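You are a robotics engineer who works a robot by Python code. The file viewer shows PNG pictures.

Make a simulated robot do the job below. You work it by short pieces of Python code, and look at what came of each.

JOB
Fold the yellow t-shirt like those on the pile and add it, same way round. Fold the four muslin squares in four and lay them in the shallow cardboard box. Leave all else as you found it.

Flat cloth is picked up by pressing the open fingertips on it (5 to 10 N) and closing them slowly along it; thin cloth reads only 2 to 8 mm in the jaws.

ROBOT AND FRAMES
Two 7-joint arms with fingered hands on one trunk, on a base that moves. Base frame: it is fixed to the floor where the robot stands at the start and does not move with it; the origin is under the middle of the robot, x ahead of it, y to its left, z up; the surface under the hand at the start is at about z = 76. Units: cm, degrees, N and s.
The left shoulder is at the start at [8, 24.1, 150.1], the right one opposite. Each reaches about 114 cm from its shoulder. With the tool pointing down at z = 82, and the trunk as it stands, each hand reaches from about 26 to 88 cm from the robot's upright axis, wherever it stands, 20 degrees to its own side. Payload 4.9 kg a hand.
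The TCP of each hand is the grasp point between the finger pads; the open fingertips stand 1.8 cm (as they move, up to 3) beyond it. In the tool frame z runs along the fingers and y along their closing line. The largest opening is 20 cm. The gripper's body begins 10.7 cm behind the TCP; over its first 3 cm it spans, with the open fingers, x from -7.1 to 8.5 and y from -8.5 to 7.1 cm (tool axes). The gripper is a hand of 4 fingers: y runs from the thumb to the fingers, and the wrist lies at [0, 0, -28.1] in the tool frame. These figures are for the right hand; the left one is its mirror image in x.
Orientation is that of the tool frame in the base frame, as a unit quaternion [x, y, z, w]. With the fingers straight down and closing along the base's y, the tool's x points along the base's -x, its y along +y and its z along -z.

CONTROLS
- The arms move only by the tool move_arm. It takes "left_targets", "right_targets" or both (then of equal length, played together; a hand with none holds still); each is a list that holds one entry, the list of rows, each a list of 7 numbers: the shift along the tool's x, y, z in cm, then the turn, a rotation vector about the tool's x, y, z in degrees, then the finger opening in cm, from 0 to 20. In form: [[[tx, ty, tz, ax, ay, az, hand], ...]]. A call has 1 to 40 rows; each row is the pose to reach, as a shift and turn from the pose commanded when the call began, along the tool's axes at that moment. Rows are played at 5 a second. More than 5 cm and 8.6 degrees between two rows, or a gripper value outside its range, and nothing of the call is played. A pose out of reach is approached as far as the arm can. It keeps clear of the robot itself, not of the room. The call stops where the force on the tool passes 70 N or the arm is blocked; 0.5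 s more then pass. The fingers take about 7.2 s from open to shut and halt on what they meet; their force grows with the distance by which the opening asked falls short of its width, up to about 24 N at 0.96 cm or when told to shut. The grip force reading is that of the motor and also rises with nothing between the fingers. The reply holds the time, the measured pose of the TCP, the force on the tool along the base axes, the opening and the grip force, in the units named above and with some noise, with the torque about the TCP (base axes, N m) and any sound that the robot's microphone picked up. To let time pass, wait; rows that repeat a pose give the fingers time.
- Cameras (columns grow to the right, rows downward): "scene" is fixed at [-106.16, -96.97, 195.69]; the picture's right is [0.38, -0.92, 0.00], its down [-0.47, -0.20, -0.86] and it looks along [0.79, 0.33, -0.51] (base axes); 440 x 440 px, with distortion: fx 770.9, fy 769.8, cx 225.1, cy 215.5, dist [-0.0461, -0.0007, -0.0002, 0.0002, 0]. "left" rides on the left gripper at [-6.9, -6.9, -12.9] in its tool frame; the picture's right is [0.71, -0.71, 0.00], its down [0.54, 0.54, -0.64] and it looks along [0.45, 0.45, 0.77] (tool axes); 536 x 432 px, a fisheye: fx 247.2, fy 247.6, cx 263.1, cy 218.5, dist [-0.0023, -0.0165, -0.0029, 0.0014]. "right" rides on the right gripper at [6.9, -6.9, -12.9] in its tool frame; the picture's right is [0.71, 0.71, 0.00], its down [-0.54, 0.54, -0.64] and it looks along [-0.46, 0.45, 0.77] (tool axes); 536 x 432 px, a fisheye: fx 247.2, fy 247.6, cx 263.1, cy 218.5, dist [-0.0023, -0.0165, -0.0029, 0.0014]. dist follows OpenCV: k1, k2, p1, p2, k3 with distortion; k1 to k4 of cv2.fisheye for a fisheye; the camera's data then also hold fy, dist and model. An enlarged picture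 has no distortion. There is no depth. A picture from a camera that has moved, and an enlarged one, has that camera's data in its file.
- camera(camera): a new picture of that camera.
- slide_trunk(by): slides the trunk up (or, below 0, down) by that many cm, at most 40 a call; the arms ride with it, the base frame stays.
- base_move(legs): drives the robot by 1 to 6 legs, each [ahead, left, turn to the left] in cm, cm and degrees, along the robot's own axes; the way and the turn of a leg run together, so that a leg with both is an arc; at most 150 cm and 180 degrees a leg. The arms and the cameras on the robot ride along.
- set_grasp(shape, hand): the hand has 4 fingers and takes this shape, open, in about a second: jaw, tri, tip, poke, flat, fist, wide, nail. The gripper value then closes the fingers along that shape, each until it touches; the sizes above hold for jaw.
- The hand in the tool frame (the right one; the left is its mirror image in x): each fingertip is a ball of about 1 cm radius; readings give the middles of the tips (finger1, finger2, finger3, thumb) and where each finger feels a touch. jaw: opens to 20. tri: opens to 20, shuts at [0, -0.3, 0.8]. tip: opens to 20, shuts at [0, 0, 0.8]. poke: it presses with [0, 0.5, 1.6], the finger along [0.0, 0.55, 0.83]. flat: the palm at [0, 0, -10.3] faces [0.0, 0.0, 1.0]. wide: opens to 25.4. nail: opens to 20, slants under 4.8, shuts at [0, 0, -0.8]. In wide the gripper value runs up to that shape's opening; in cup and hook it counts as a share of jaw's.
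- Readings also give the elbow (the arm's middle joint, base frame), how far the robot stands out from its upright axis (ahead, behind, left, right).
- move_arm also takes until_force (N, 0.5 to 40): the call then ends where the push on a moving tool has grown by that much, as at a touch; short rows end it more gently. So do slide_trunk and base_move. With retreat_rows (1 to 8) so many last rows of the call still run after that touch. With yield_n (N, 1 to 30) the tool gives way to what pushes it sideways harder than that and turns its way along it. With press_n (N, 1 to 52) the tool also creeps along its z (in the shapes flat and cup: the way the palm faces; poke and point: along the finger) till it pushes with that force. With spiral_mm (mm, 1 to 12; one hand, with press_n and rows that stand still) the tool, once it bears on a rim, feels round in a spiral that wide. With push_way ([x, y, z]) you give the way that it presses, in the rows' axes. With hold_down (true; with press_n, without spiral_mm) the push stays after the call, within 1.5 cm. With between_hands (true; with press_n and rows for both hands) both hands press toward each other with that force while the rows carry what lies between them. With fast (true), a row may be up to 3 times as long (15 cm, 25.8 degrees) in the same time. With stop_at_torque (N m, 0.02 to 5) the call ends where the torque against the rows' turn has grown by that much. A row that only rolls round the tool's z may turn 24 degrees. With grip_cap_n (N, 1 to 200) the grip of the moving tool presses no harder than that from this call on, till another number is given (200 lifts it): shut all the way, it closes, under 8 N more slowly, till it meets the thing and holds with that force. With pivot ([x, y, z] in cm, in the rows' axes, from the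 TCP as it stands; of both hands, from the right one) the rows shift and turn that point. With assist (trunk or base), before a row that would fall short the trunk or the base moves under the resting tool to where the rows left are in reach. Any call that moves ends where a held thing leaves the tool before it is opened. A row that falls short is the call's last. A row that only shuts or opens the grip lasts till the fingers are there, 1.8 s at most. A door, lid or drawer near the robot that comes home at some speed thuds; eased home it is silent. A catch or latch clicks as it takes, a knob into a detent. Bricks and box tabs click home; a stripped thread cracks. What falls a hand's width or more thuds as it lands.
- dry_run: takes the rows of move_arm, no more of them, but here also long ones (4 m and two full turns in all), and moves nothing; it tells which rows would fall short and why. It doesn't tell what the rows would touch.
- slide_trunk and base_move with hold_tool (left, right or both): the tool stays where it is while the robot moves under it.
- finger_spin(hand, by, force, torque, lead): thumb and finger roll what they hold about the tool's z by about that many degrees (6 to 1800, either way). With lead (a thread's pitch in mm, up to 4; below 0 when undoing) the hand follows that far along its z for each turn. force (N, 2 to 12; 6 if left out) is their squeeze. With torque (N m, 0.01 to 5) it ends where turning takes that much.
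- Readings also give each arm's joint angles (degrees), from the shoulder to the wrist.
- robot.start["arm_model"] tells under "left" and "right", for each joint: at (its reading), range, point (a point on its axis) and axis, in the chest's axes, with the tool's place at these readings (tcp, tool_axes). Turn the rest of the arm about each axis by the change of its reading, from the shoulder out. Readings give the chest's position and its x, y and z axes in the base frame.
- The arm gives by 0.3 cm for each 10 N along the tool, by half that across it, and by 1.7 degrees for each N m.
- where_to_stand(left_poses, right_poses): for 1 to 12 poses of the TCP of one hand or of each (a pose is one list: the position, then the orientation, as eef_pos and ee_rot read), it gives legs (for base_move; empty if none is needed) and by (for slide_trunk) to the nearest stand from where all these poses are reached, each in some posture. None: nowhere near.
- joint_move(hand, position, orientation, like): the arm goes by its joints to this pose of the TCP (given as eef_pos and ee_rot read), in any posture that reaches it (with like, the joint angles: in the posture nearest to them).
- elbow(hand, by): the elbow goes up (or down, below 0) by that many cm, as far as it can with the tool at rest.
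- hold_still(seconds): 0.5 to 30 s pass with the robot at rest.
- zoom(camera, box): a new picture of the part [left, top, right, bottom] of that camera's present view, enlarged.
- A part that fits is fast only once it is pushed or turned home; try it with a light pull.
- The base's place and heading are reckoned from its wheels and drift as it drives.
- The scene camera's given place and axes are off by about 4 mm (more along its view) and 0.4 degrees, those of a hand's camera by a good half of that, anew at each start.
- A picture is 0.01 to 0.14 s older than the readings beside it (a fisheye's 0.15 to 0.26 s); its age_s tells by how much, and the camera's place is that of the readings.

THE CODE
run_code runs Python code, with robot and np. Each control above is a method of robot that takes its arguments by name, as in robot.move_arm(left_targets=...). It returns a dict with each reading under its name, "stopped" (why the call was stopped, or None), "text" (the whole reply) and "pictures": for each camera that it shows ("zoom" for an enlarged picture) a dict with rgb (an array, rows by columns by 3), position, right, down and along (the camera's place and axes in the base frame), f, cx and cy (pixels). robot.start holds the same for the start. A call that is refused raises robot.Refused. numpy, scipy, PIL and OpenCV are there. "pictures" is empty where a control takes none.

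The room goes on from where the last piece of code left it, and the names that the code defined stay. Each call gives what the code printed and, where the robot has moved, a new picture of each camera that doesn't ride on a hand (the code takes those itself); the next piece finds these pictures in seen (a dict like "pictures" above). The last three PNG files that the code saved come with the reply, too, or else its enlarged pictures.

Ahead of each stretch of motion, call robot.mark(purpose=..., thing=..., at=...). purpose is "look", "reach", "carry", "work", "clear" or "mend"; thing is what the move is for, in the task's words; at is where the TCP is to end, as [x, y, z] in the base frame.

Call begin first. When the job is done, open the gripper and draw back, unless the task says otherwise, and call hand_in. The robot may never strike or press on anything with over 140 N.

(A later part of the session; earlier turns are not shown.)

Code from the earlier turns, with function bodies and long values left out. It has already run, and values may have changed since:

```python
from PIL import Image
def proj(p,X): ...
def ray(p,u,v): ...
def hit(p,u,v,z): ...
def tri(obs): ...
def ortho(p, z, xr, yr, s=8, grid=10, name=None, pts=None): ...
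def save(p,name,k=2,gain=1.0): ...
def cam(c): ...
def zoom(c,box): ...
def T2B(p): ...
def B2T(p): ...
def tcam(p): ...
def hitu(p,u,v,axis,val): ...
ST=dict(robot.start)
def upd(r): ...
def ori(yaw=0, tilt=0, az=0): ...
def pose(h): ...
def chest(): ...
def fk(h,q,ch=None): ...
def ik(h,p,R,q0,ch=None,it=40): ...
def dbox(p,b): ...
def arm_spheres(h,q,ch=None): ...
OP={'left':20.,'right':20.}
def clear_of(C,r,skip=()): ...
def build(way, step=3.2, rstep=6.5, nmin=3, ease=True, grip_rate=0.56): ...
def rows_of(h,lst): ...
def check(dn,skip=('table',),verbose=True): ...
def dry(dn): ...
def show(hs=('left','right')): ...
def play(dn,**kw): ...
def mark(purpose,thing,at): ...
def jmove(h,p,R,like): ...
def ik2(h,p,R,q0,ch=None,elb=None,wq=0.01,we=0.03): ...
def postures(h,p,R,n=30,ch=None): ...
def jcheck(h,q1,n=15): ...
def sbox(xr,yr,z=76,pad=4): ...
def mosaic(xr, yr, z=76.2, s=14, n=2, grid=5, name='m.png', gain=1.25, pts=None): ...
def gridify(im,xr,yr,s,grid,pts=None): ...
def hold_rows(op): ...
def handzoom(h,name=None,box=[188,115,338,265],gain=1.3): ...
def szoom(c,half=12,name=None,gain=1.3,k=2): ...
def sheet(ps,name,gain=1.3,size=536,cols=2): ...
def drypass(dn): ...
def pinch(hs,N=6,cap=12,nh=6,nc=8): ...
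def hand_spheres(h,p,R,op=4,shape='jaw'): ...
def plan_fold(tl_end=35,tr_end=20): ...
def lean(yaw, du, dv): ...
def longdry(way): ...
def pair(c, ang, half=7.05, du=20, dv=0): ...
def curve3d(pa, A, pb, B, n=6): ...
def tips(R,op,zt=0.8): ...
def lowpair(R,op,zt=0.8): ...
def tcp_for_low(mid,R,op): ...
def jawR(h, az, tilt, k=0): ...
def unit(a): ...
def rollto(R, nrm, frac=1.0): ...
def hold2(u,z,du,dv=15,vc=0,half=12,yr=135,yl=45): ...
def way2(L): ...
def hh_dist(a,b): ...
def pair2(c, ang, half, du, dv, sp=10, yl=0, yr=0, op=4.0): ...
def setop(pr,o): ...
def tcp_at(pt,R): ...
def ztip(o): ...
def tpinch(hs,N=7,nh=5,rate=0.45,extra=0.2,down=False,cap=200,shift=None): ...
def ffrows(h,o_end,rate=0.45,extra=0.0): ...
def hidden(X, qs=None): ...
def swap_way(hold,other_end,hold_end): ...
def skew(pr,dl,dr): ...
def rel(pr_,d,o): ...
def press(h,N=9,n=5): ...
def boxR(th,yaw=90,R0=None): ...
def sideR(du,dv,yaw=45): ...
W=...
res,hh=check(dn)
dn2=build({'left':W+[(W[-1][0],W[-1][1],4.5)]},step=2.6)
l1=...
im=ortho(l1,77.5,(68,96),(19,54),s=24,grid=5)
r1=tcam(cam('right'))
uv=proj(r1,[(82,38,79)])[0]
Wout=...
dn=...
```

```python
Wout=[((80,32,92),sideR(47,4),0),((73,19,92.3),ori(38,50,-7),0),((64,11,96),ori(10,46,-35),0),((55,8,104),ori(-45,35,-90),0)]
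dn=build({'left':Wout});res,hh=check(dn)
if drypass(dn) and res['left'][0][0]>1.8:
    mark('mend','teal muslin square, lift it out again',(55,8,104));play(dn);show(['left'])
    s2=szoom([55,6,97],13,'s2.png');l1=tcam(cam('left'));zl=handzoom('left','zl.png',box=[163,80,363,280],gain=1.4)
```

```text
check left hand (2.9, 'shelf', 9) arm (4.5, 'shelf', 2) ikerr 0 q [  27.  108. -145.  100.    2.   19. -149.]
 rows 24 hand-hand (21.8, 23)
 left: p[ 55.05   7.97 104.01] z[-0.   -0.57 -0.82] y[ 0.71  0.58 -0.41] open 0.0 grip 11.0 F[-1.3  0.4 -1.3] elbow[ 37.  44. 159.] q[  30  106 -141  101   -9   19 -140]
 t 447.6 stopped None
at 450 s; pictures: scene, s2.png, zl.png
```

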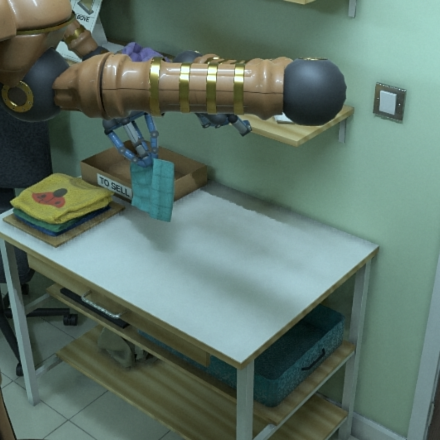

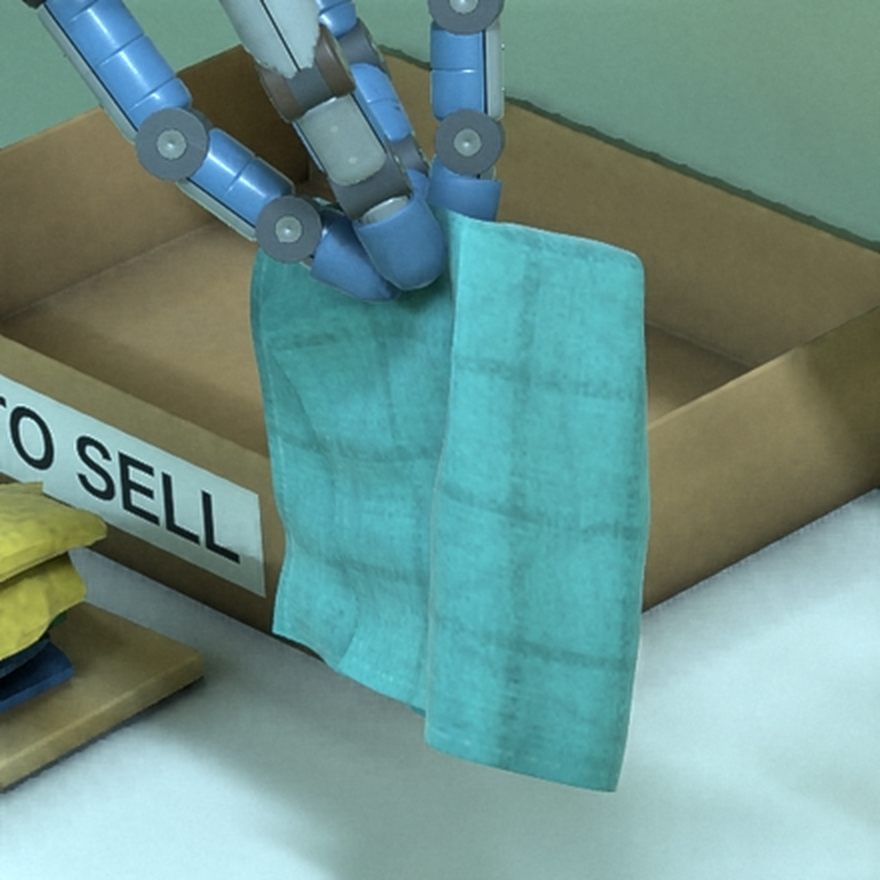

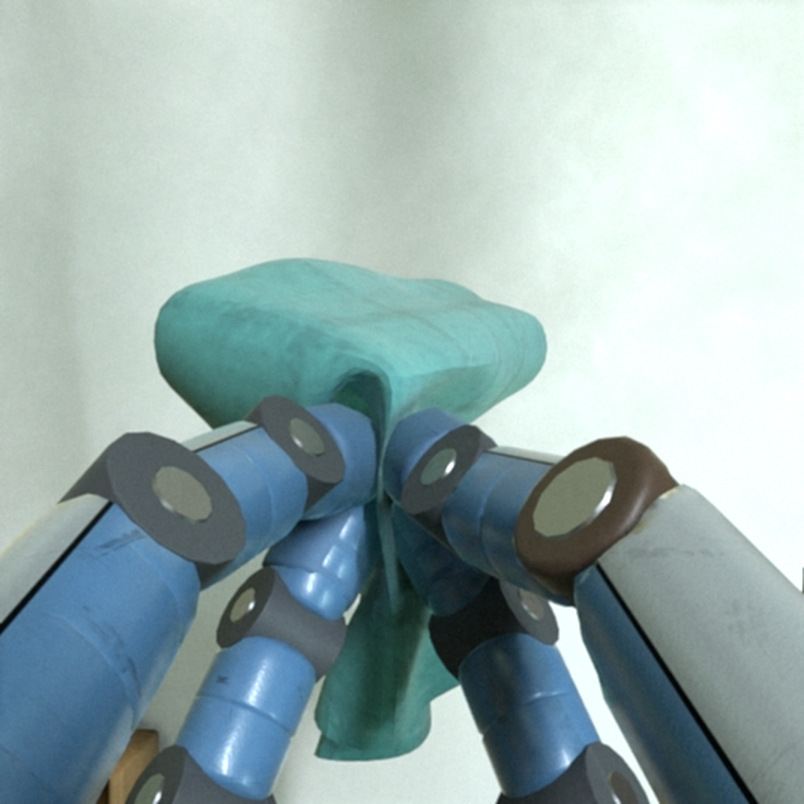

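```python
k=1.5
for a_ in [(640,262),(615,790),(428,743),(455,222),(275,632),(255,275),(648,520)]:
    print(a_,[(b_,tri([(s2,a_[0]/2,a_[1]/2),(zl,b_[0]/k,b_[1]/k)])) for b_ in [(157,335),(300,260),(440,282),(545,345),(385,375),(316,755),(430,735),(215,425)] if tri([(s2,a_[0]/2,a_[1]/2),(zl,b_[0]/k,b_[1]/k)])[1][0]<0.6])
r1=tcam(cam('right'));uv=proj(r1,[(56,5,97)])[0];print(uv);save(r1,'r.png',1.5,1.3)
```

```text
(640, 262) [((157, 335), (array([ 60.71,   3.57, 101.46]), [0.24, 0.24]))]
(615, 790) [((440, 282), (array([53.81, -0.93, 88.18]), [0.31, 0.31]))]
(428, 743) [((545, 345), (array([49.88,  2.16, 90.56]), [0.16, 0.16]))]
(455, 222) [((440, 282), (array([ 54.14,   3.83, 105.47]), [0.37, 0.37])), ((385, 375), (array([ 55.25,   5.17, 104.57]), [0.19, 0.19]))]
(275, 632) [((316, 755), (array([59.08, 18.63, 84.25]), [0.3, 0.3]))]
(255, 275) [((430, 735), (array([ 54.41,  13.08, 100.62]), [0.01, 0.01]))]
(648, 520) [((300, 260), (array([57.91,  0.5 , 95.18]), [0.17, 0.17])), ((215, 425), (array([61.66,  4.69, 91.91]), [0.35, 0.35]))]
[359.24319777 248.11244238]
at 450 s; pictures: r.png
```

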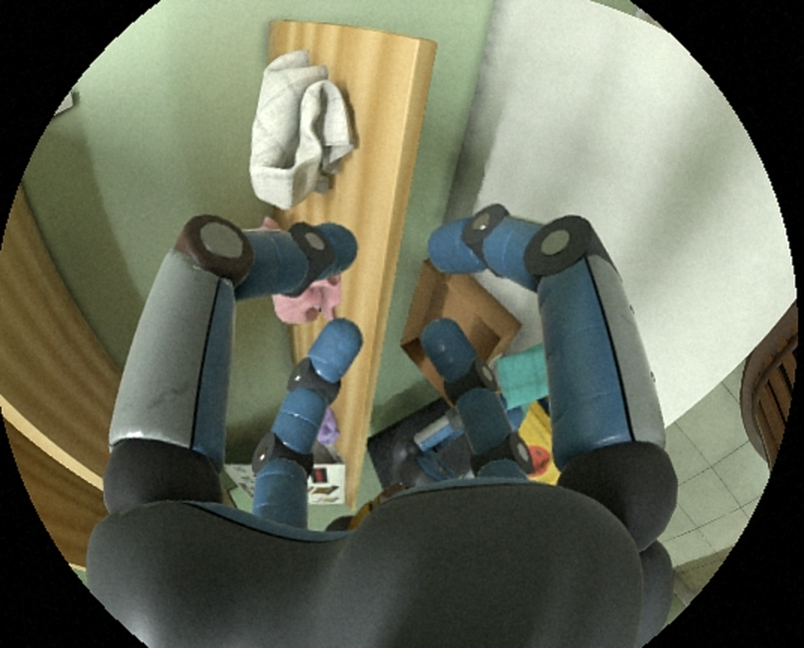

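```python
def turn_way(y0,y1,t0,t1,az0,az1,p0,p1,n=4):
    return [(np.array(p0)+(np.array(p1)-np.array(p0))*f,ori(y0+(y1-y0)*f,t0+(t1-t0)*f,az0+(az1-az0)*f),0) for f in np.linspace(0,1,n+1)[1:]]
for y1,t1,az1,p1 in [(-125,25,-120,(50,6,104)),(-125,30,-90,(52,6,104)),(-105,30,-110,(50,6,104)),(175,12,0,(54,2,104)),(190,15,-30,(54,2,104))]:
    W=turn_way(-45,y1,35,t1,-90,az1,(55,8,104),p1);dn=build({'left':W});print(y1,t1,az1);check(dn);print(dry(dn).split('left fingertips')[0][:330])
```

```text
-125 25 -120
 check left hand (8.0, 'shelf', 3) arm (14.6, 'shelf', 0) ikerr 0 q [  31.   98. -126.   99.  -56.   43. -171.]
 rows 15 hand-hand (20.7, 4)
every row is in reach

-125 30 -90
 check left hand (8.3, 'shelf', 2) arm (14.8, 'shelf', 0) ikerr 0 q [  34.  101. -130.  106.  -61.   23. -171.]
 rows 15 hand-hand (21.1, 3)
every row is in reach

-105 30 -110
 check left hand (8.4, 'shelf', 0) arm (14.7, 'shelf', 0) ikerr 0 q [  28.  105. -136.  101.  -33.   30. -171.]
 rows 11 hand-hand (20.8, 3)
every row is in reach

175 12 0
 check left hand (7.7, 'shelf', 12) arm (15.0, 'shelf', 0) ikerr 3.5 q [  20.   97. -121.  107.   74.  -59.   -3.]
 rows 36 hand-hand (11.8, 35)
left hand would fall short: row 30, 31, 32, 33, 34, 35, 36 (row 30: joint 7 at its end (1 is at the shoulder); short by 0.2 cm and 68.0 degrees; another posture of the arm reaches the last pose; with assist the robot looks for a place from which the rows are in reach)

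190 15 -30
 check left hand (6.1, 'shelf', 13) arm (14.9, 'shelf', 0) ikerr 4.9 q [  25.   95. -119.  109.   69.  -53.   12.]
 rows 38 hand-hand (13.2, 37)
left hand would fall short: row 30, 31, 32, 33, 34 (row 30: joint 7 at its end (1 is at the shoulder); short by 0.1 cm and 66.0 degrees; another posture of the arm reaches the last pose; with assist the robot looks for a place from which the rows are in reach)
at 450 s; pictures: scene
```

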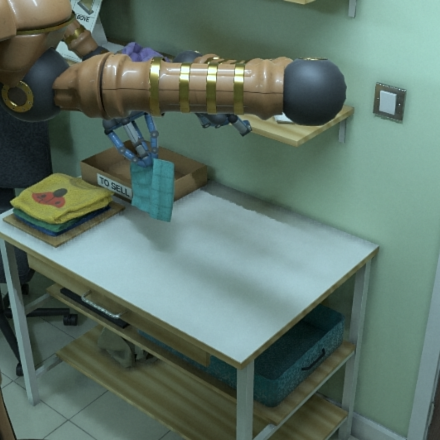

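```python
W=[((55,7,107),ori(5,28,-45),0),((55,5,110),ori(55,24,5),0),((56,4,113),ori(98,22,50),0)]
dn=build({'left':W});res,hh=check(dn)
if drypass(dn) and hh[0]>2 and res['left'][0][0]>2:
    mark('mend','teal muslin square, turn its corners to the right hand',(56,4,113));play(dn);show(['left'])
    s2=szoom([54,2,103],12,'s2.png');l1=tcam(cam('left'));save(l1,'l.png',1.5,1.3)
    r1=tcam(cam('right'));save(r1,'r.png',1.5,1.3)
```

```text
check left hand (8.3, 'shelf', 23) arm (15.4, 'shelf', 0) ikerr 1.5 q [   2.  118. -138.  103.   97.  -57.  -82.]
 rows 25 hand-hand (8.5, 24)
 left: p[ 55.89   4.03 113.  ] z[ 0.24  0.29 -0.93] y[-0.96 -0.1  -0.28] open 0.0 grip 11.3 F[-0.5  1.1 -0.1] elbow[ 41.  33. 157.] q[  16  101 -114  105   80  -80  -82]
 t 455.7 stopped None
at 456 s; pictures: scene, s2.png, l.png, r.png
```

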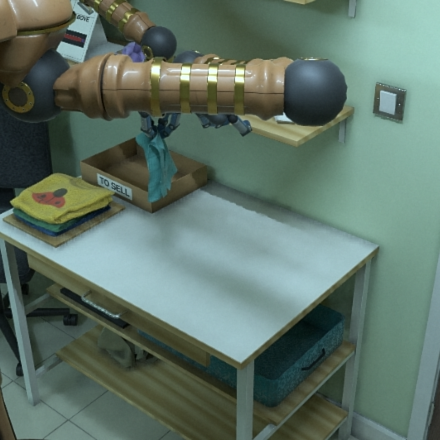

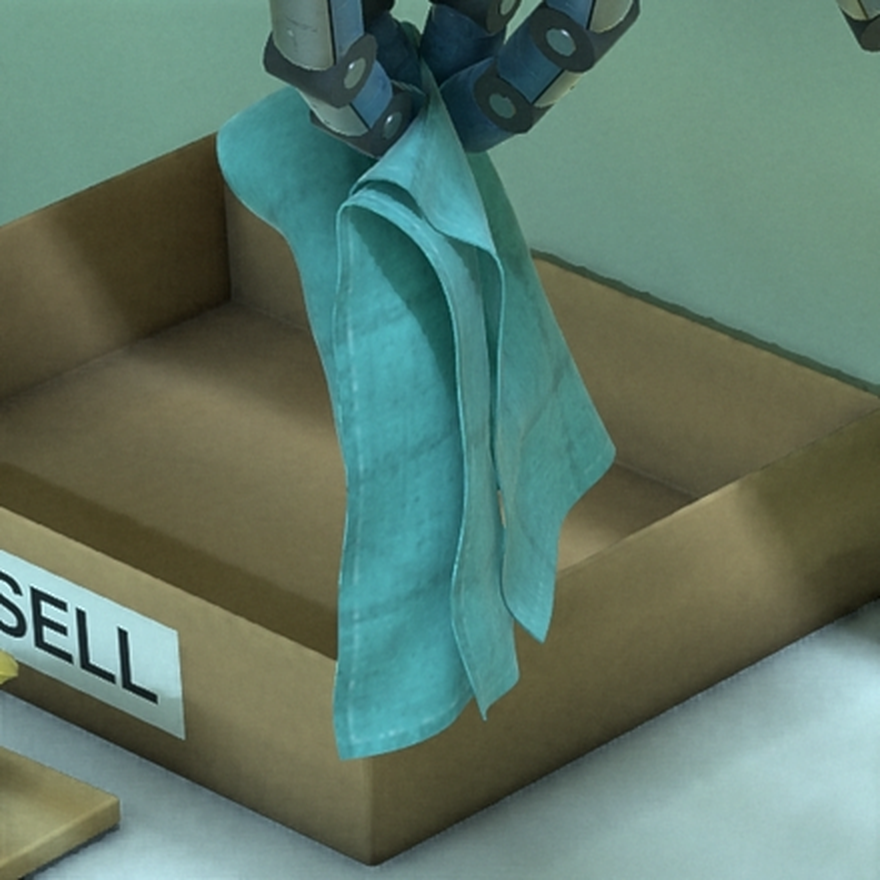

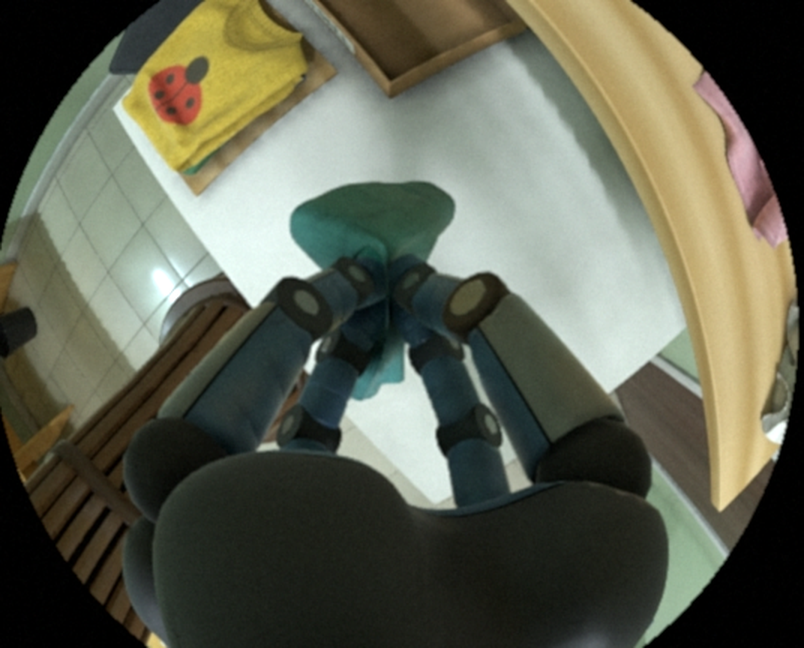

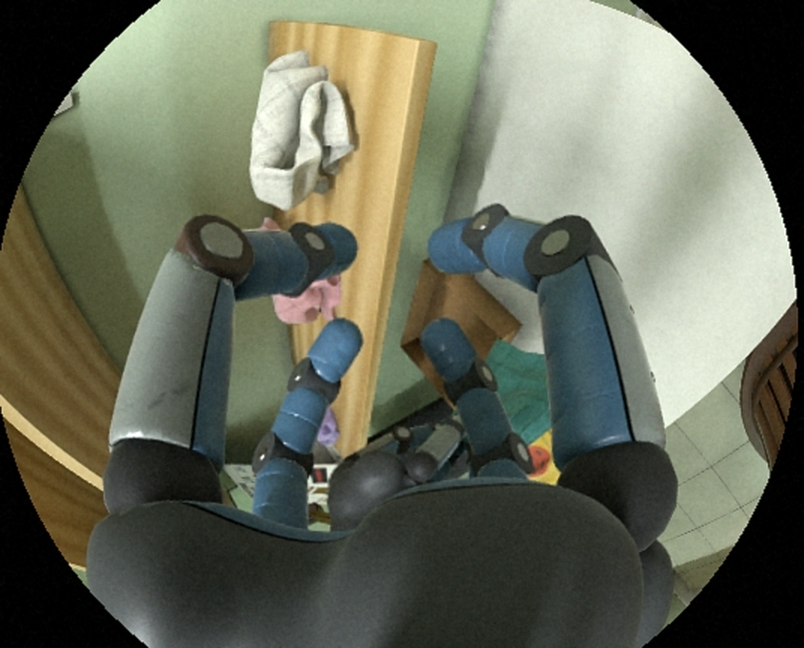

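```python
s3=szoom([52,-2,98],6,'s3.png')
dn=build({'right':[((51,-18,112),jawR('right',25,62),5),((46,-12,101),jawR('right',38,72),5)]});res,hh=check(dn)
if drypass(dn) and hh[0]>2:
    mark('mend','teal muslin square, a free corner',(46,-12,101));play(dn);show(['right'])
    zr=handzoom('right','zr.png',box=[188,100,338,250],gain=1.3)
```

```text
check right hand (11.9, 'shelf', 1) arm (30.6, 'table', 10) ikerr 0 q [  91.   56. -139.  123.  -38.  -17.  -58.]
 rows 11 hand-hand (7.7, 2)
 right: p[ 45.89 -12.12 101.06] z[ 0.75  0.59 -0.31] y[-0.61  0.42 -0.67] open 4.77 grip 0.1 F[ 2.6 -1.1  2.9] elbow[  0. -60. 123.] q[  90   57 -139  123  -38  -18  -57]
 t 459.4 stopped None
at 459 s; pictures: scene, s3.png, zr.png
```

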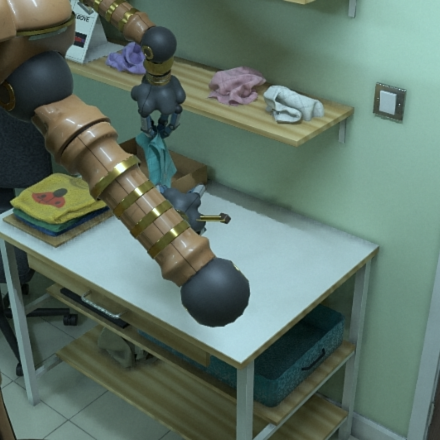

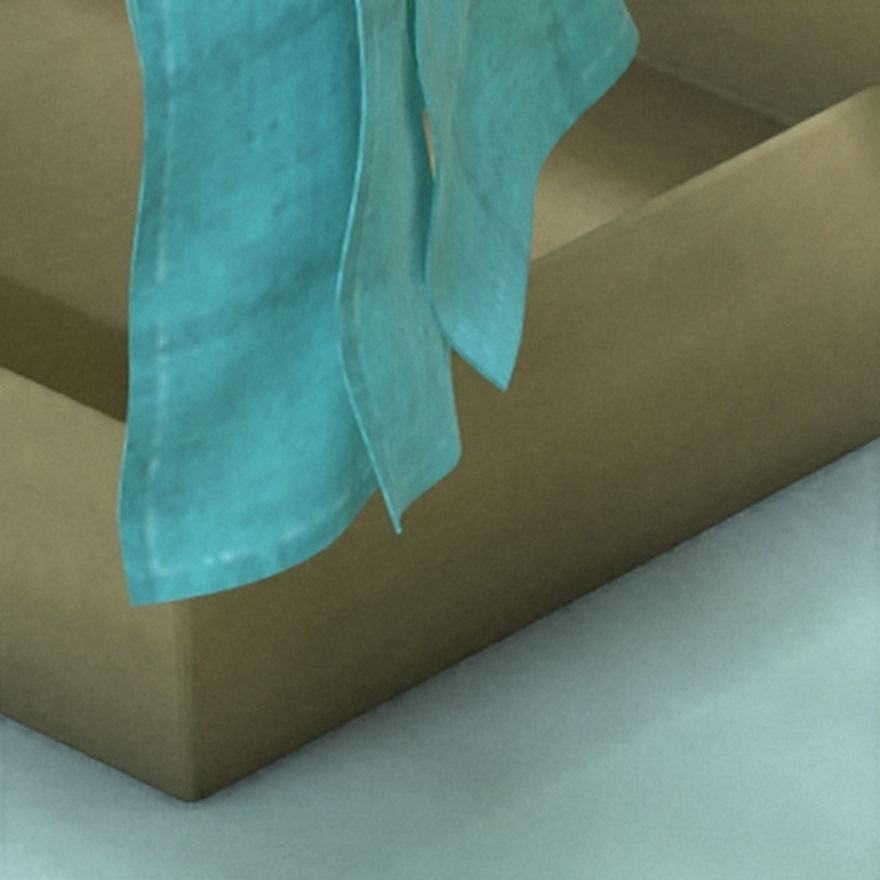

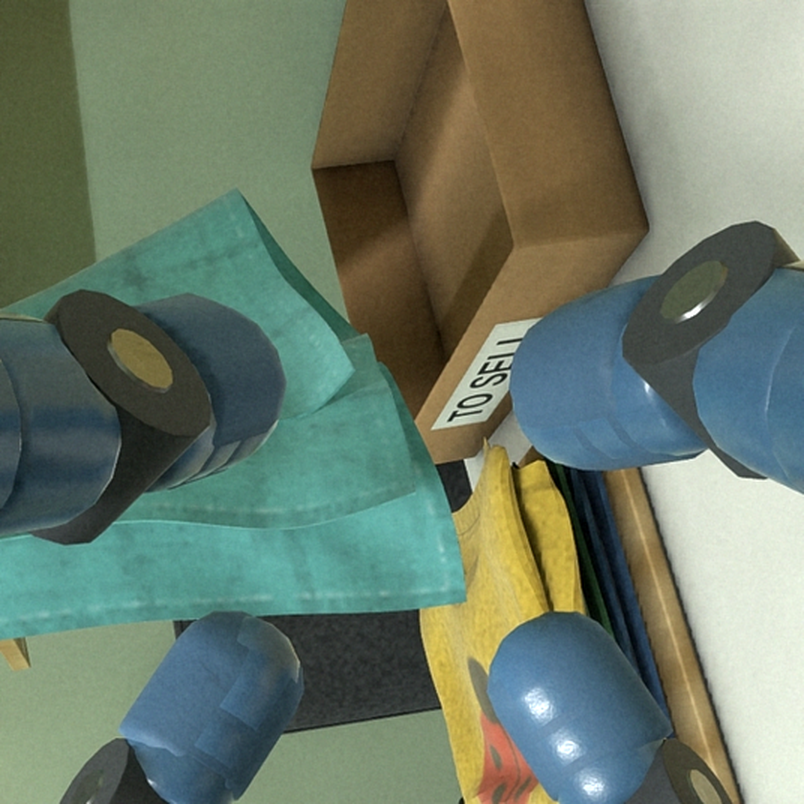

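```python
k=1.5
print('A',tri([(s3,132/2,605/2),(zr,466/k,603/k)]),'B',tri([(s3,399/2,532/2),(zr,415/k,492/k)]),'C',tri([(s3,506/2,390/2),(zr,352/k,371/k)]))
print('A hem');curve3d(s3,np.array([(132,605),(220,592),(320,555),(375,490)])/2,zr,np.array([(466,603),(458,540),(440,480),(410,415),(385,365)])/k,4)
print('A up');curve3d(s3,np.array([(132,605),(120,500),(130,300),(145,80)])/2,zr,np.array([(466,603),(400,611),(200,617),(0,637)])/k,4)
print('B up');curve3d(s3,np.array([(399,532),(350,400),(337,300),(358,130)])/2,zr,np.array([(415,492),(350,512),(280,529),(200,526),(110,523)])/k,4)
```

```text
A (array([48.13,  0.95, 96.06]), [0.02, 0.02]) B (array([50.17, -2.59, 97.65]), [0.02, 0.02]) C (array([53.85, -1.38, 98.03]), [0.02, 0.02])
A hem
[ 66. 302.] 1 (array([48.18,  1.  , 96.03]), [0.02, 0.02])
[112. 295.] 29 (array([49.21,  0.1 , 96.13]), [0.02, 0.02])
[156. 279.] 63 (array([50.56, -0.42, 96.28]), [0.02, 0.02])
[188. 245.] 105 (array([52.62,  0.22, 96.31]), [0.02, 0.02])
A up
[ 66. 302.] 0 (array([48.13,  0.95, 96.06]), [0.02, 0.02])
[ 62. 215.] 34 (array([48.52,  1.3 , 98.74]), [0.02, 0.02])
[ 67. 128.] 68 (array([ 49.02,   1.4 , 101.41]), [0.02, 0.02])
[72. 40.] 105 (array([ 49.35,   1.26, 104.22]), [0.02, 0.02])
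B up
[200. 266.] 1 (array([50.14, -2.63, 97.7 ]), [0.02, 0.02])
[176. 201.] 42 (array([50.22, -1.7 , 99.49]), [0.02, 0.02])
[171. 133.] 86 (array([ 50.45,  -1.41, 101.56]), [0.02, 0.02])
[179.  65.] 132 (array([ 50.91,  -1.46, 103.65]), [0.02, 0.02])
at 459 s; pictures: none, as the robot has not moved
```

```python
print('C up');curve3d(s3,np.array([(506,390),(460,350),(432,310),(428,270),(435,200)])/2,zr,np.array([(352,371),(335,395),(315,410),(285,420),(230,425)])/k,5)
print('C hem');curve3d(s3,np.array([(506,390),(522,350),(530,260),(538,185),(560,140),(638,40)])/2,zr,np.array([(352,371),(345,345),(320,310),(280,262),(238,190)])/k,6)
print('B hem');curve3d(s3,np.array([(399,532),(410,495),(462,455),(455,360)])/2,zr,np.array([(415,492),(405,435),(385,385),(368,335),(345,340)])/k,5)
```

```text
C up
[253. 195.] 3 (array([53.76, -1.48, 98.11]), [0.02, 0.02])
[232. 177.] 44 (array([53.27, -1.13, 98.81]), [0.02, 0.02])
[216. 155.] 71 (array([53.35, -0.42, 99.28]), [0.02, 0.02])
[215. 127.] 112 (array([ 53.28,  -0.49, 100.26]), [0.02, 0.02])
[218. 100.] 149 (array([ 53.34,  -0.57, 101.15]), [0.04, 0.04])
C hem
[253. 195.] 0 (array([53.85, -1.38, 98.03]), [0.02, 0.02])
[263. 158.] 37 (array([55.92,  0.11, 97.89]), [0.02, 0.02])
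[266. 120.] 66 (array([57.7 ,  1.56, 97.98]), [0.02, 0.02])
[274.  82.] 93 (array([59.35,  2.73, 98.18]), [0.02, 0.02])
[295.  50.] 124 (array([61.  ,  3.32, 98.41]), [0.02, 0.02])
[319.  20.] 149 (array([62.41,  3.7 , 98.69]), [0.11, 0.11])
B hem
[200. 266.] 1 (array([50.2 , -2.56, 97.63]), [0.02, 0.02])
[209. 244.] 45 (array([52.03, -1.26, 97.12]), [0.02, 0.02])
[229. 229.] 74 (array([52.98, -1.19, 97.2 ]), [0.02, 0.02])
[229. 205.] 101 (array([54.46,  0.19, 96.88]), [0.02, 0.02])
[228. 180.] 127 (array([56.13,  1.8 , 96.47]), [0.02, 0.02])
at 459 s; pictures: none, as the robot has not moved
```

```python
R=jawR('right',38,72);zz=R.apply([0,0,1]);tg=np.array([51.7,-1.85,98.9])
dn=build({'right':[(tg-4.5*zz,R,4.0),(tg,R,4.0)]},step=2.6);res,hh=check(dn)
if drypass(dn) and hh[0]>1.5:
    play(dn);show(['right'])
    zr2=handzoom('right','zr.png',box=[188,100,338,250],gain=1.4);zl=handzoom('left','zl.png',box=[183,170,343,330],gain=1.4);s3=szoom([52,-2,99],7,'s3.png')
```

```text
check right hand (17.9, 'shelf', 6) arm (27.7, 'table', 6) ikerr 0 q [  73.   48. -131.  114.  -34.  -25.  -60.]
 rows 7 hand-hand (8.8, 5)
 right: p[51.7  -1.77 98.87] z[ 0.75  0.59 -0.31] y[-0.61  0.42 -0.67] open 4.02 grip 0.0 F[ 1.9 -1.6  2.4] elbow[ 10. -53. 118.] q[  73   48 -131  115  -33  -26  -62]
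 t 461.3 stopped None
at 462 s; pictures: scene, zr.png, zl.png, s3.png
```

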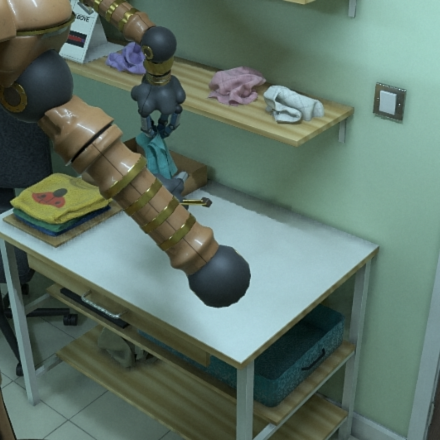

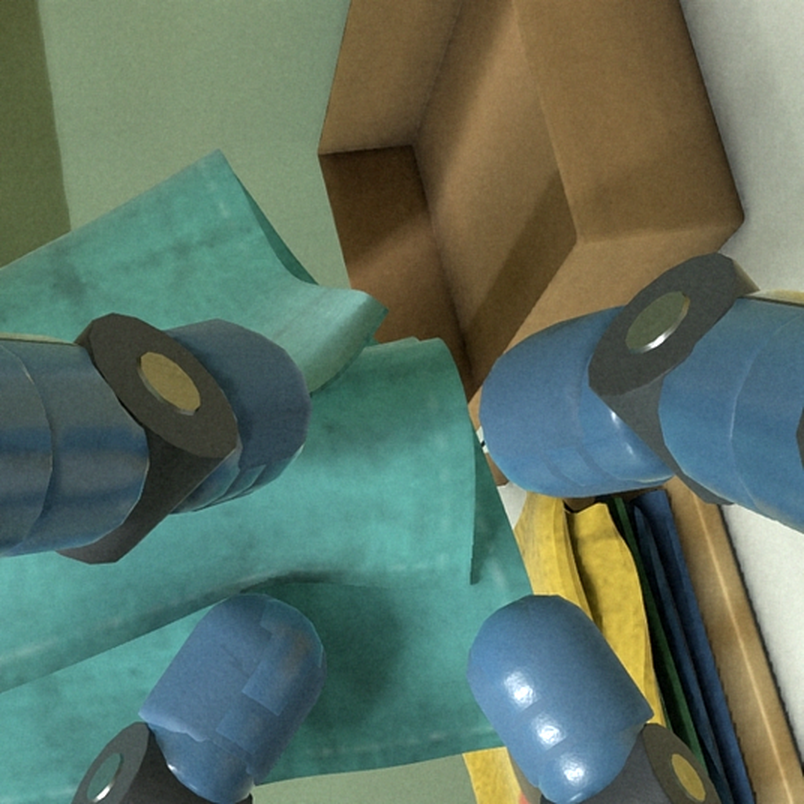

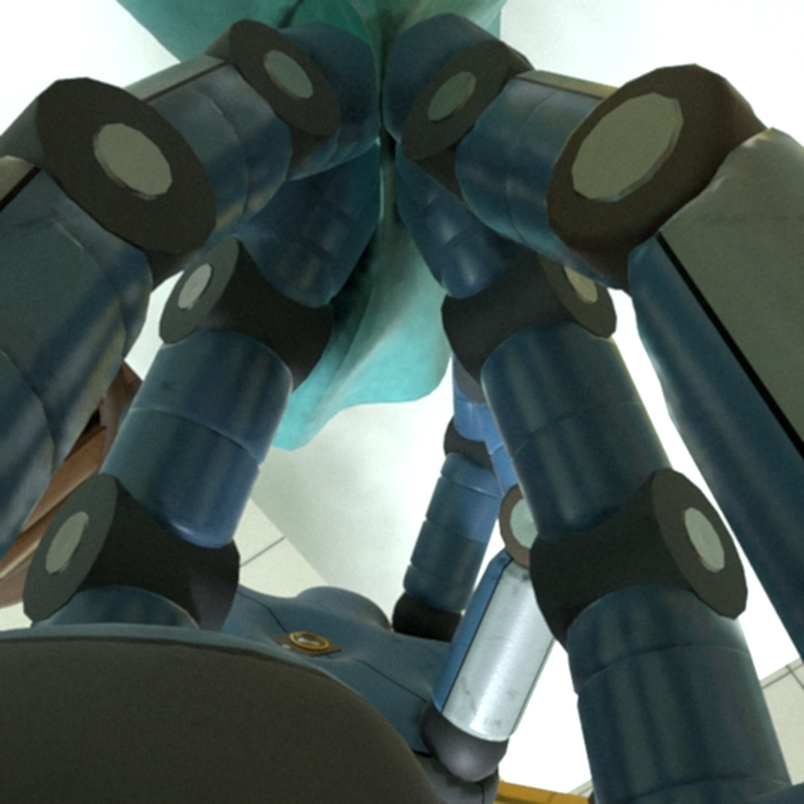

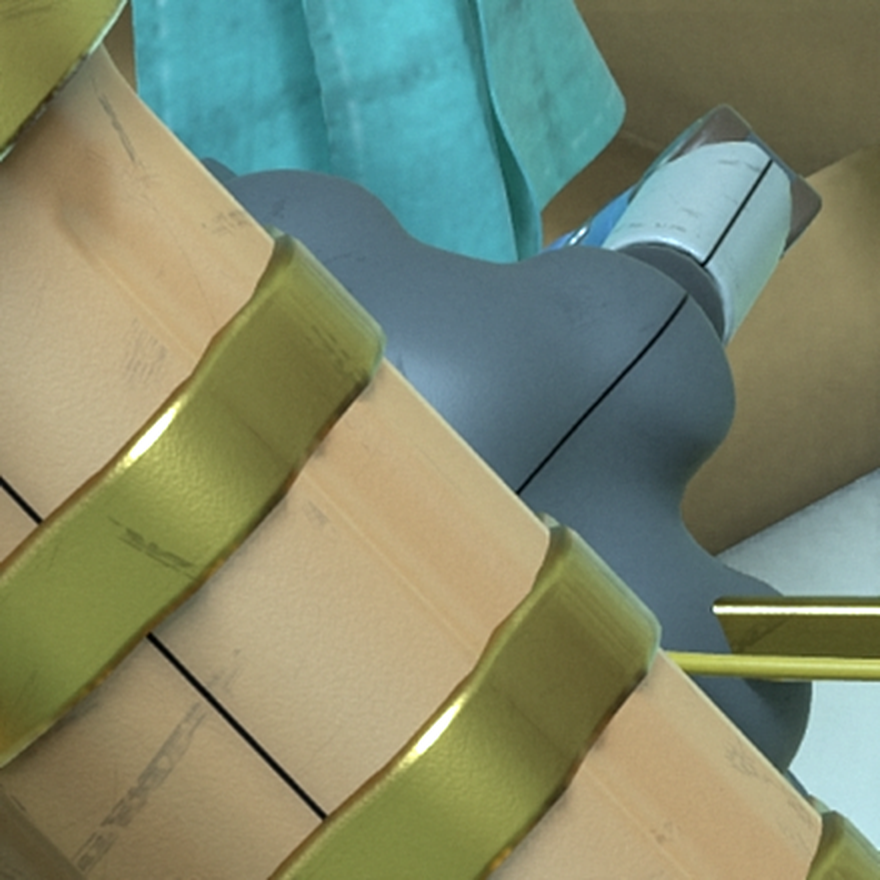

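```python
dn={'right':[(tg+zz*d_+[0,0,0.0],R,o) for d_,o in zip((0.3,0.6,0.9,1.0,1.0,1.0,1.0,1.0),(3.6,3.2,2.7,2.1,1.5,0.9,0,0))]}
play(dn);show(['right']);print(ST['right_fingertips'])
zr2=handzoom('right','zr.png',box=[188,100,338,250],gain=1.4)
```

```text
right: p[52.5  -1.31 98.68] z[ 0.76  0.58 -0.3 ] y[-0.6   0.43 -0.68] open 2.52 grip 23.9 F[ 2.3 -2.5  2.4] elbow[ 10. -52. 117.] q[  73   46 -130  114  -33  -26  -62]
 t 464.2 stopped None
[[0.9, -0.1, 0.09], [0.06, 0.94, 0.12], [-0.86, -0.15, 0.11], [0.04, -1.16, 0.33]]
at 464 s; pictures: scene, zr.png
```

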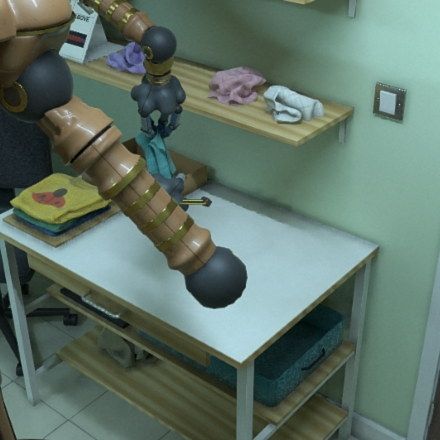

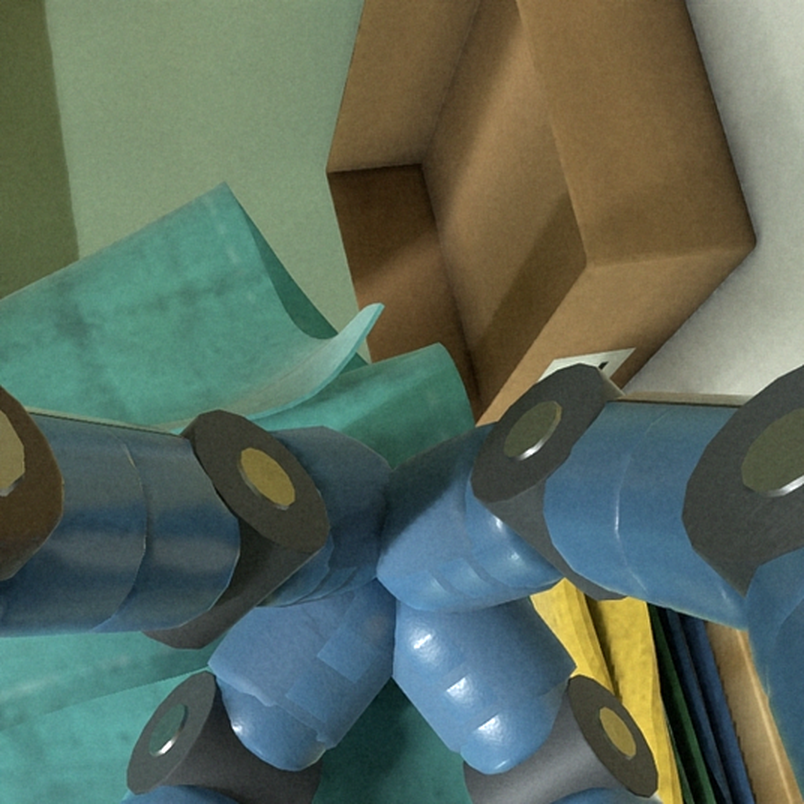

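```python
p0,_=pose('right')
dn=build({'right':[(p0-3.5*zz,R,0)]},step=2);play(dn);show(['right'])
zr2=handzoom('right','zr.png',box=[188,100,338,250],gain=1.4)
```

```text
right: p[50.46 -2.94 99.47] z[ 0.75  0.58 -0.31] y[-0.61  0.42 -0.67] open 0.75 grip 0.1 F[ 3.  -0.6  3.3] elbow[  9. -54. 118.] q[  76   49 -133  117  -33  -26  -62]
 t 465.4 stopped stopped in row 3 (right hand): the held thing left the tool; the commanded pose is now the measured one
at 466 s; pictures: scene, zr.png
```

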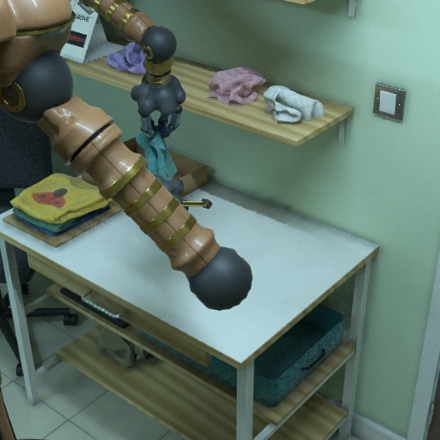

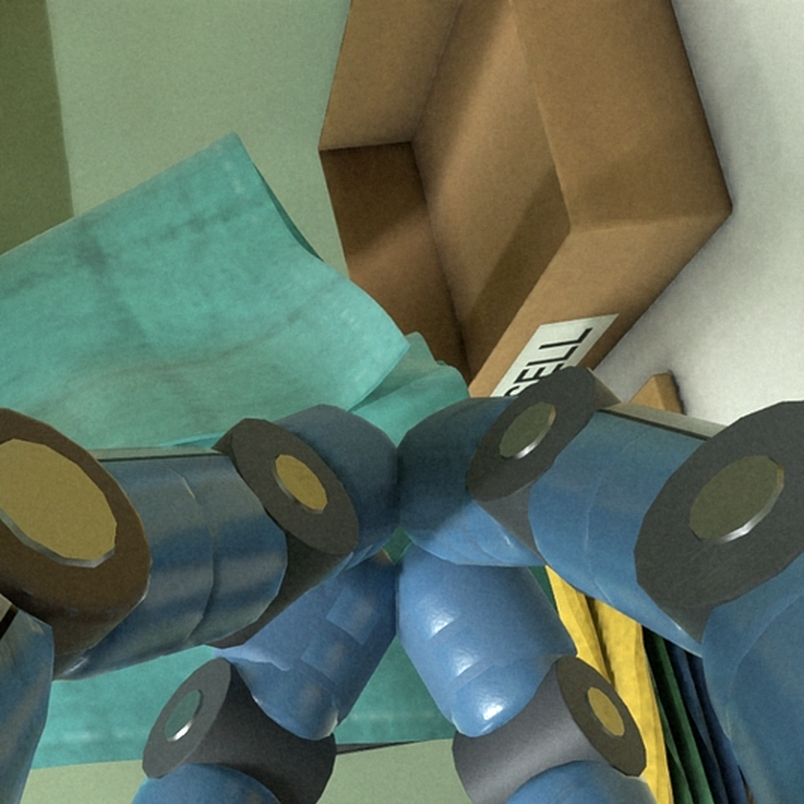

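```python
OP['right']=0.8
R=jawR('right',27,72);zz=R.apply([0,0,1])
dn=build({'left':[((55.8,4.4,113),ori(108,22,60),0),((55.5,5.2,113),ori(136,22,88),0)],'right':[((46.5,-6,100.5),jawR('right',35,72),2.5),((45.5,-5.2,99.8),R,3.8)]});res,hh=check(dn)
if drypass(dn) and hh[0]>1.5:
    mark('mend','teal muslin square, a free corner',(52,-2,97.5));play(dn);show()
    zr=handzoom('right','zr.png',box=[188,100,338,250],gain=1.4);zl=handzoom('left','zl.png',box=[183,170,343,330],gain=1.4);s3=szoom([52,-2,99],8,'s3.png')
```

```text
check left hand (8.3, 'shelf', 0) arm (12.4, 'upshelf', 9) ikerr 0 q [  13.   98. -113.   92.   92.  -89.  -56.]
 check right hand (19.7, 'shelf', 0) arm (28.7, 'table', 0) ikerr 0 q [  89.   44. -144.  123.  -42.  -36.  -62.]
 rows 10 hand-hand (9.5, 0)
 left: p[ 55.51   5.17 113.01] z[ 0.01  0.38 -0.93] y[-0.69 -0.66 -0.28] open 0.0 grip 10.6 F[-0.9  1.1 -0.8] elbow[ 42.  31. 155.] q[  14   98 -112   94   92  -89  -56]
 right: p[45.46 -5.26 99.86] z[ 0.85  0.43 -0.31] y[-0.52  0.53 -0.67] open 3.81 grip 0.1 F[ 0.9 -2.6  2.3] elbow[  1. -53. 116.] q[  89   45 -144  124  -42  -37  -62]
 t 471.2 stopped None
at 472 s; pictures: scene, zr.png, zl.png, s3.png
```

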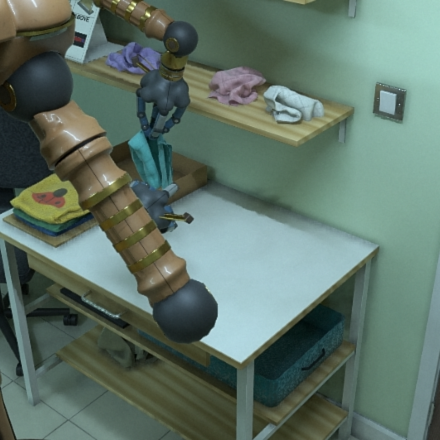

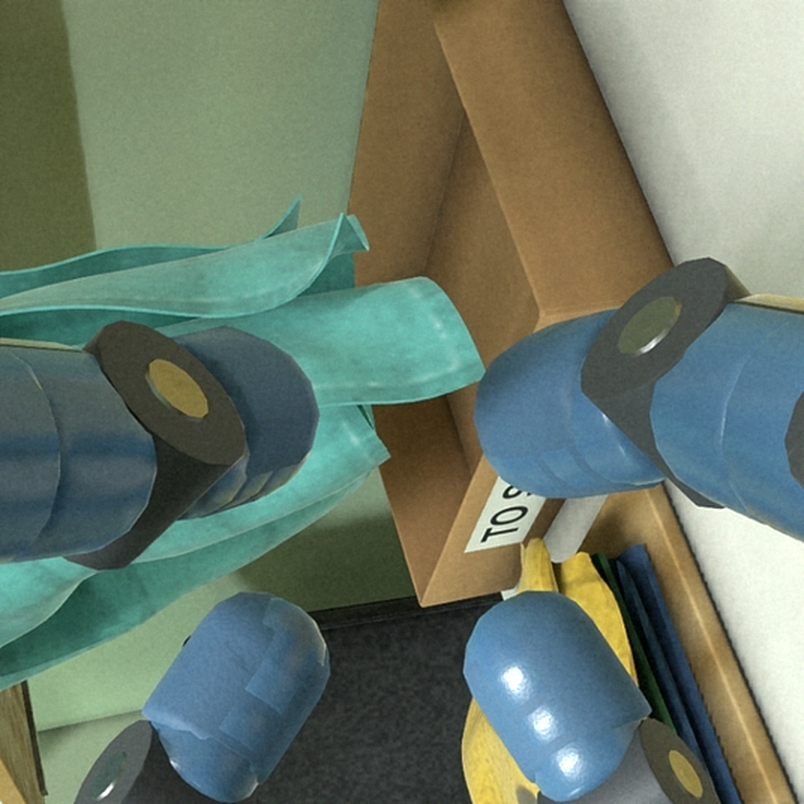

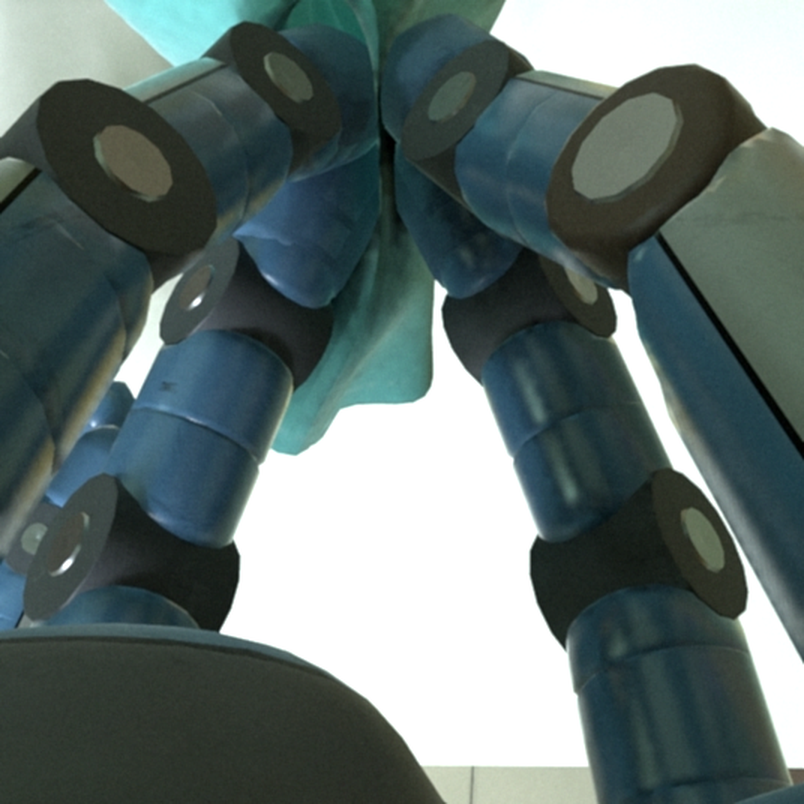

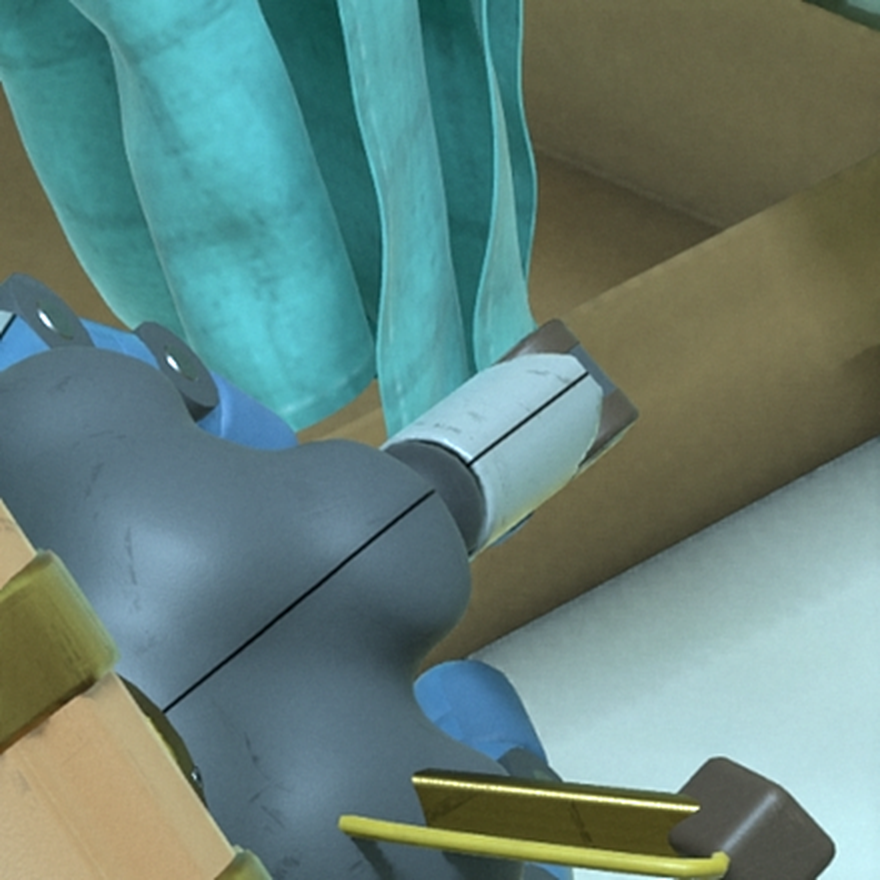

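```python
Ap=np.array([51.3,-2.0,96.05]);print(proj(zr,[Ap])*1.5)
o,d=ray(zr,486/1.5,372/1.5);A=o+d*np.dot(Ap-o,d);print(A.round(2))
print('up');curve3d(s3,np.array([(385,440),(378,380),(385,260),(370,160),(340,0)])/2,zr,np.array([(486,372),(440,398),(380,404),(320,402),(200,400),(60,380)])/1.5,5)
print(tri([(s3,375/2,380/2),(zr,388/1.5,458/1.5)]))
```

```text
[[482.98438013 348.86548675]]
[50.95 -1.76 96.05]
up
[192. 220.] 59 (array([51.3 , -1.1 , 99.11]), [0.03, 0.03])
[190. 165.] 91 (array([ 52.27,  -0.19, 100.68]), [0.02, 0.02])
[189. 109.] 119 (array([ 53.52,   0.92, 102.09]), [0.02, 0.02])
[180.  55.] 135 (array([ 55.43,   3.09, 102.88]), [0.02, 0.02])
[170.   0.] 147 (array([ 57.47,   5.47, 103.59]), [0.02, 0.02])
(array([52.07,  0.93, 98.28]), [1.18, 1.18])
at 472 s; pictures: none, as the robot has not moved
```

```python
tg=np.array([52.3,-1.0,97.55]);print(proj(zr,[tg])*1.5)
dn=build({'right':[(tg-3.5*zz,R,3.8),(tg,R,3.8)]},step=2.6);res,hh=check(dn)
if drypass(dn) and hh[0]>1.5:
    play(dn);show(['right'])
    zr2=handzoom('right','zr.png',box=[188,100,338,250],gain=1.4)
```

```text
[[386.05655511 350.57620809]]
 check right hand (18.9, 'shelf', 5) arm (26.5, 'table', 5) ikerr 0 q [  78.   37. -133.  113.  -37.  -35.  -65.]
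 rows 6 hand-hand (9.6, 5)
 right: p[52.29 -0.87 97.51] z[ 0.85  0.43 -0.31] y[-0.52  0.53 -0.67] open 3.81 grip 0.1 F[ 2.3 -2.3  1.7] elbow[  6. -47. 112.] q[  78   37 -133  114  -37  -35  -66]
 t 473.3 stopped None
at 473 s; pictures: scene, zr.png
```

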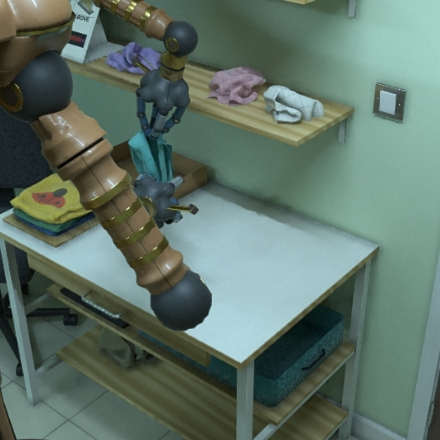

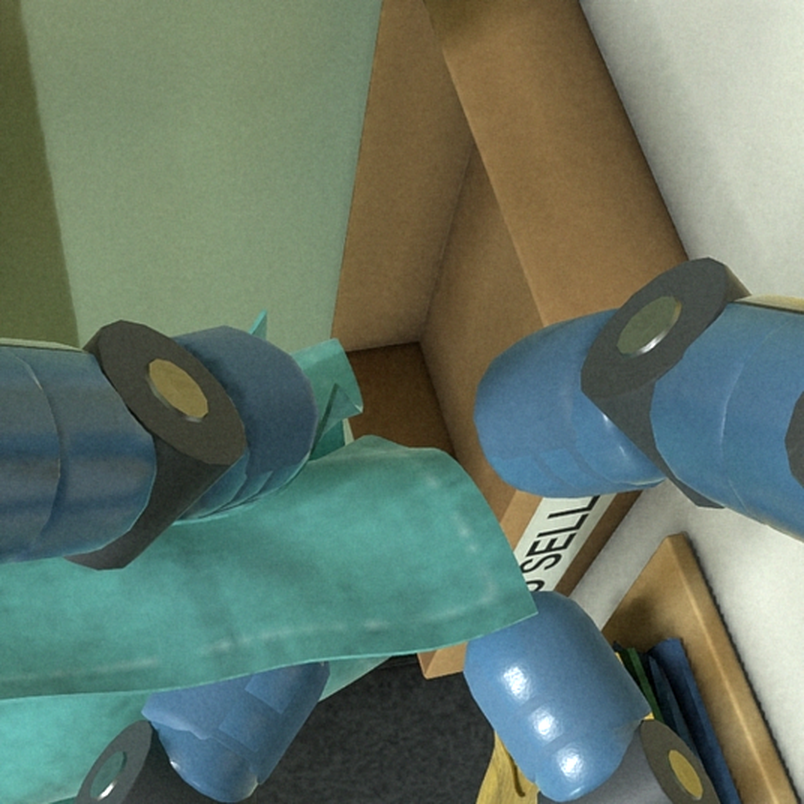

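```python
dn={'right':[(tg+zz*d_,R,o) for d_,o in zip((0.1,0.2,0.2,0.2,0.2,0.2,0.2),(3.3,2.7,2.1,1.5,0.9,0,0))]}
play(dn);show(['right']);print(ST['right_fingertips'])
zr2=handzoom('right','zr.png',box=[188,100,338,250],gain=1.4)
```

```text
right: p[52.48 -0.96 97.5 ] z[ 0.85  0.44 -0.31] y[-0.52  0.53 -0.67] open 2.34 grip 23.9 F[ 0.4 -1.4  2. ] elbow[  6. -48. 112.] q[  78   37 -133  114  -37  -35  -66]
 t 475.8 stopped None
[[0.9, -0.32, 0.18], [-0.04, 0.98, 0.16], [-1.16, 0.09, 0.24], [-0.02, -1.43, 0.35]]
at 476 s; pictures: scene, zr.png
```

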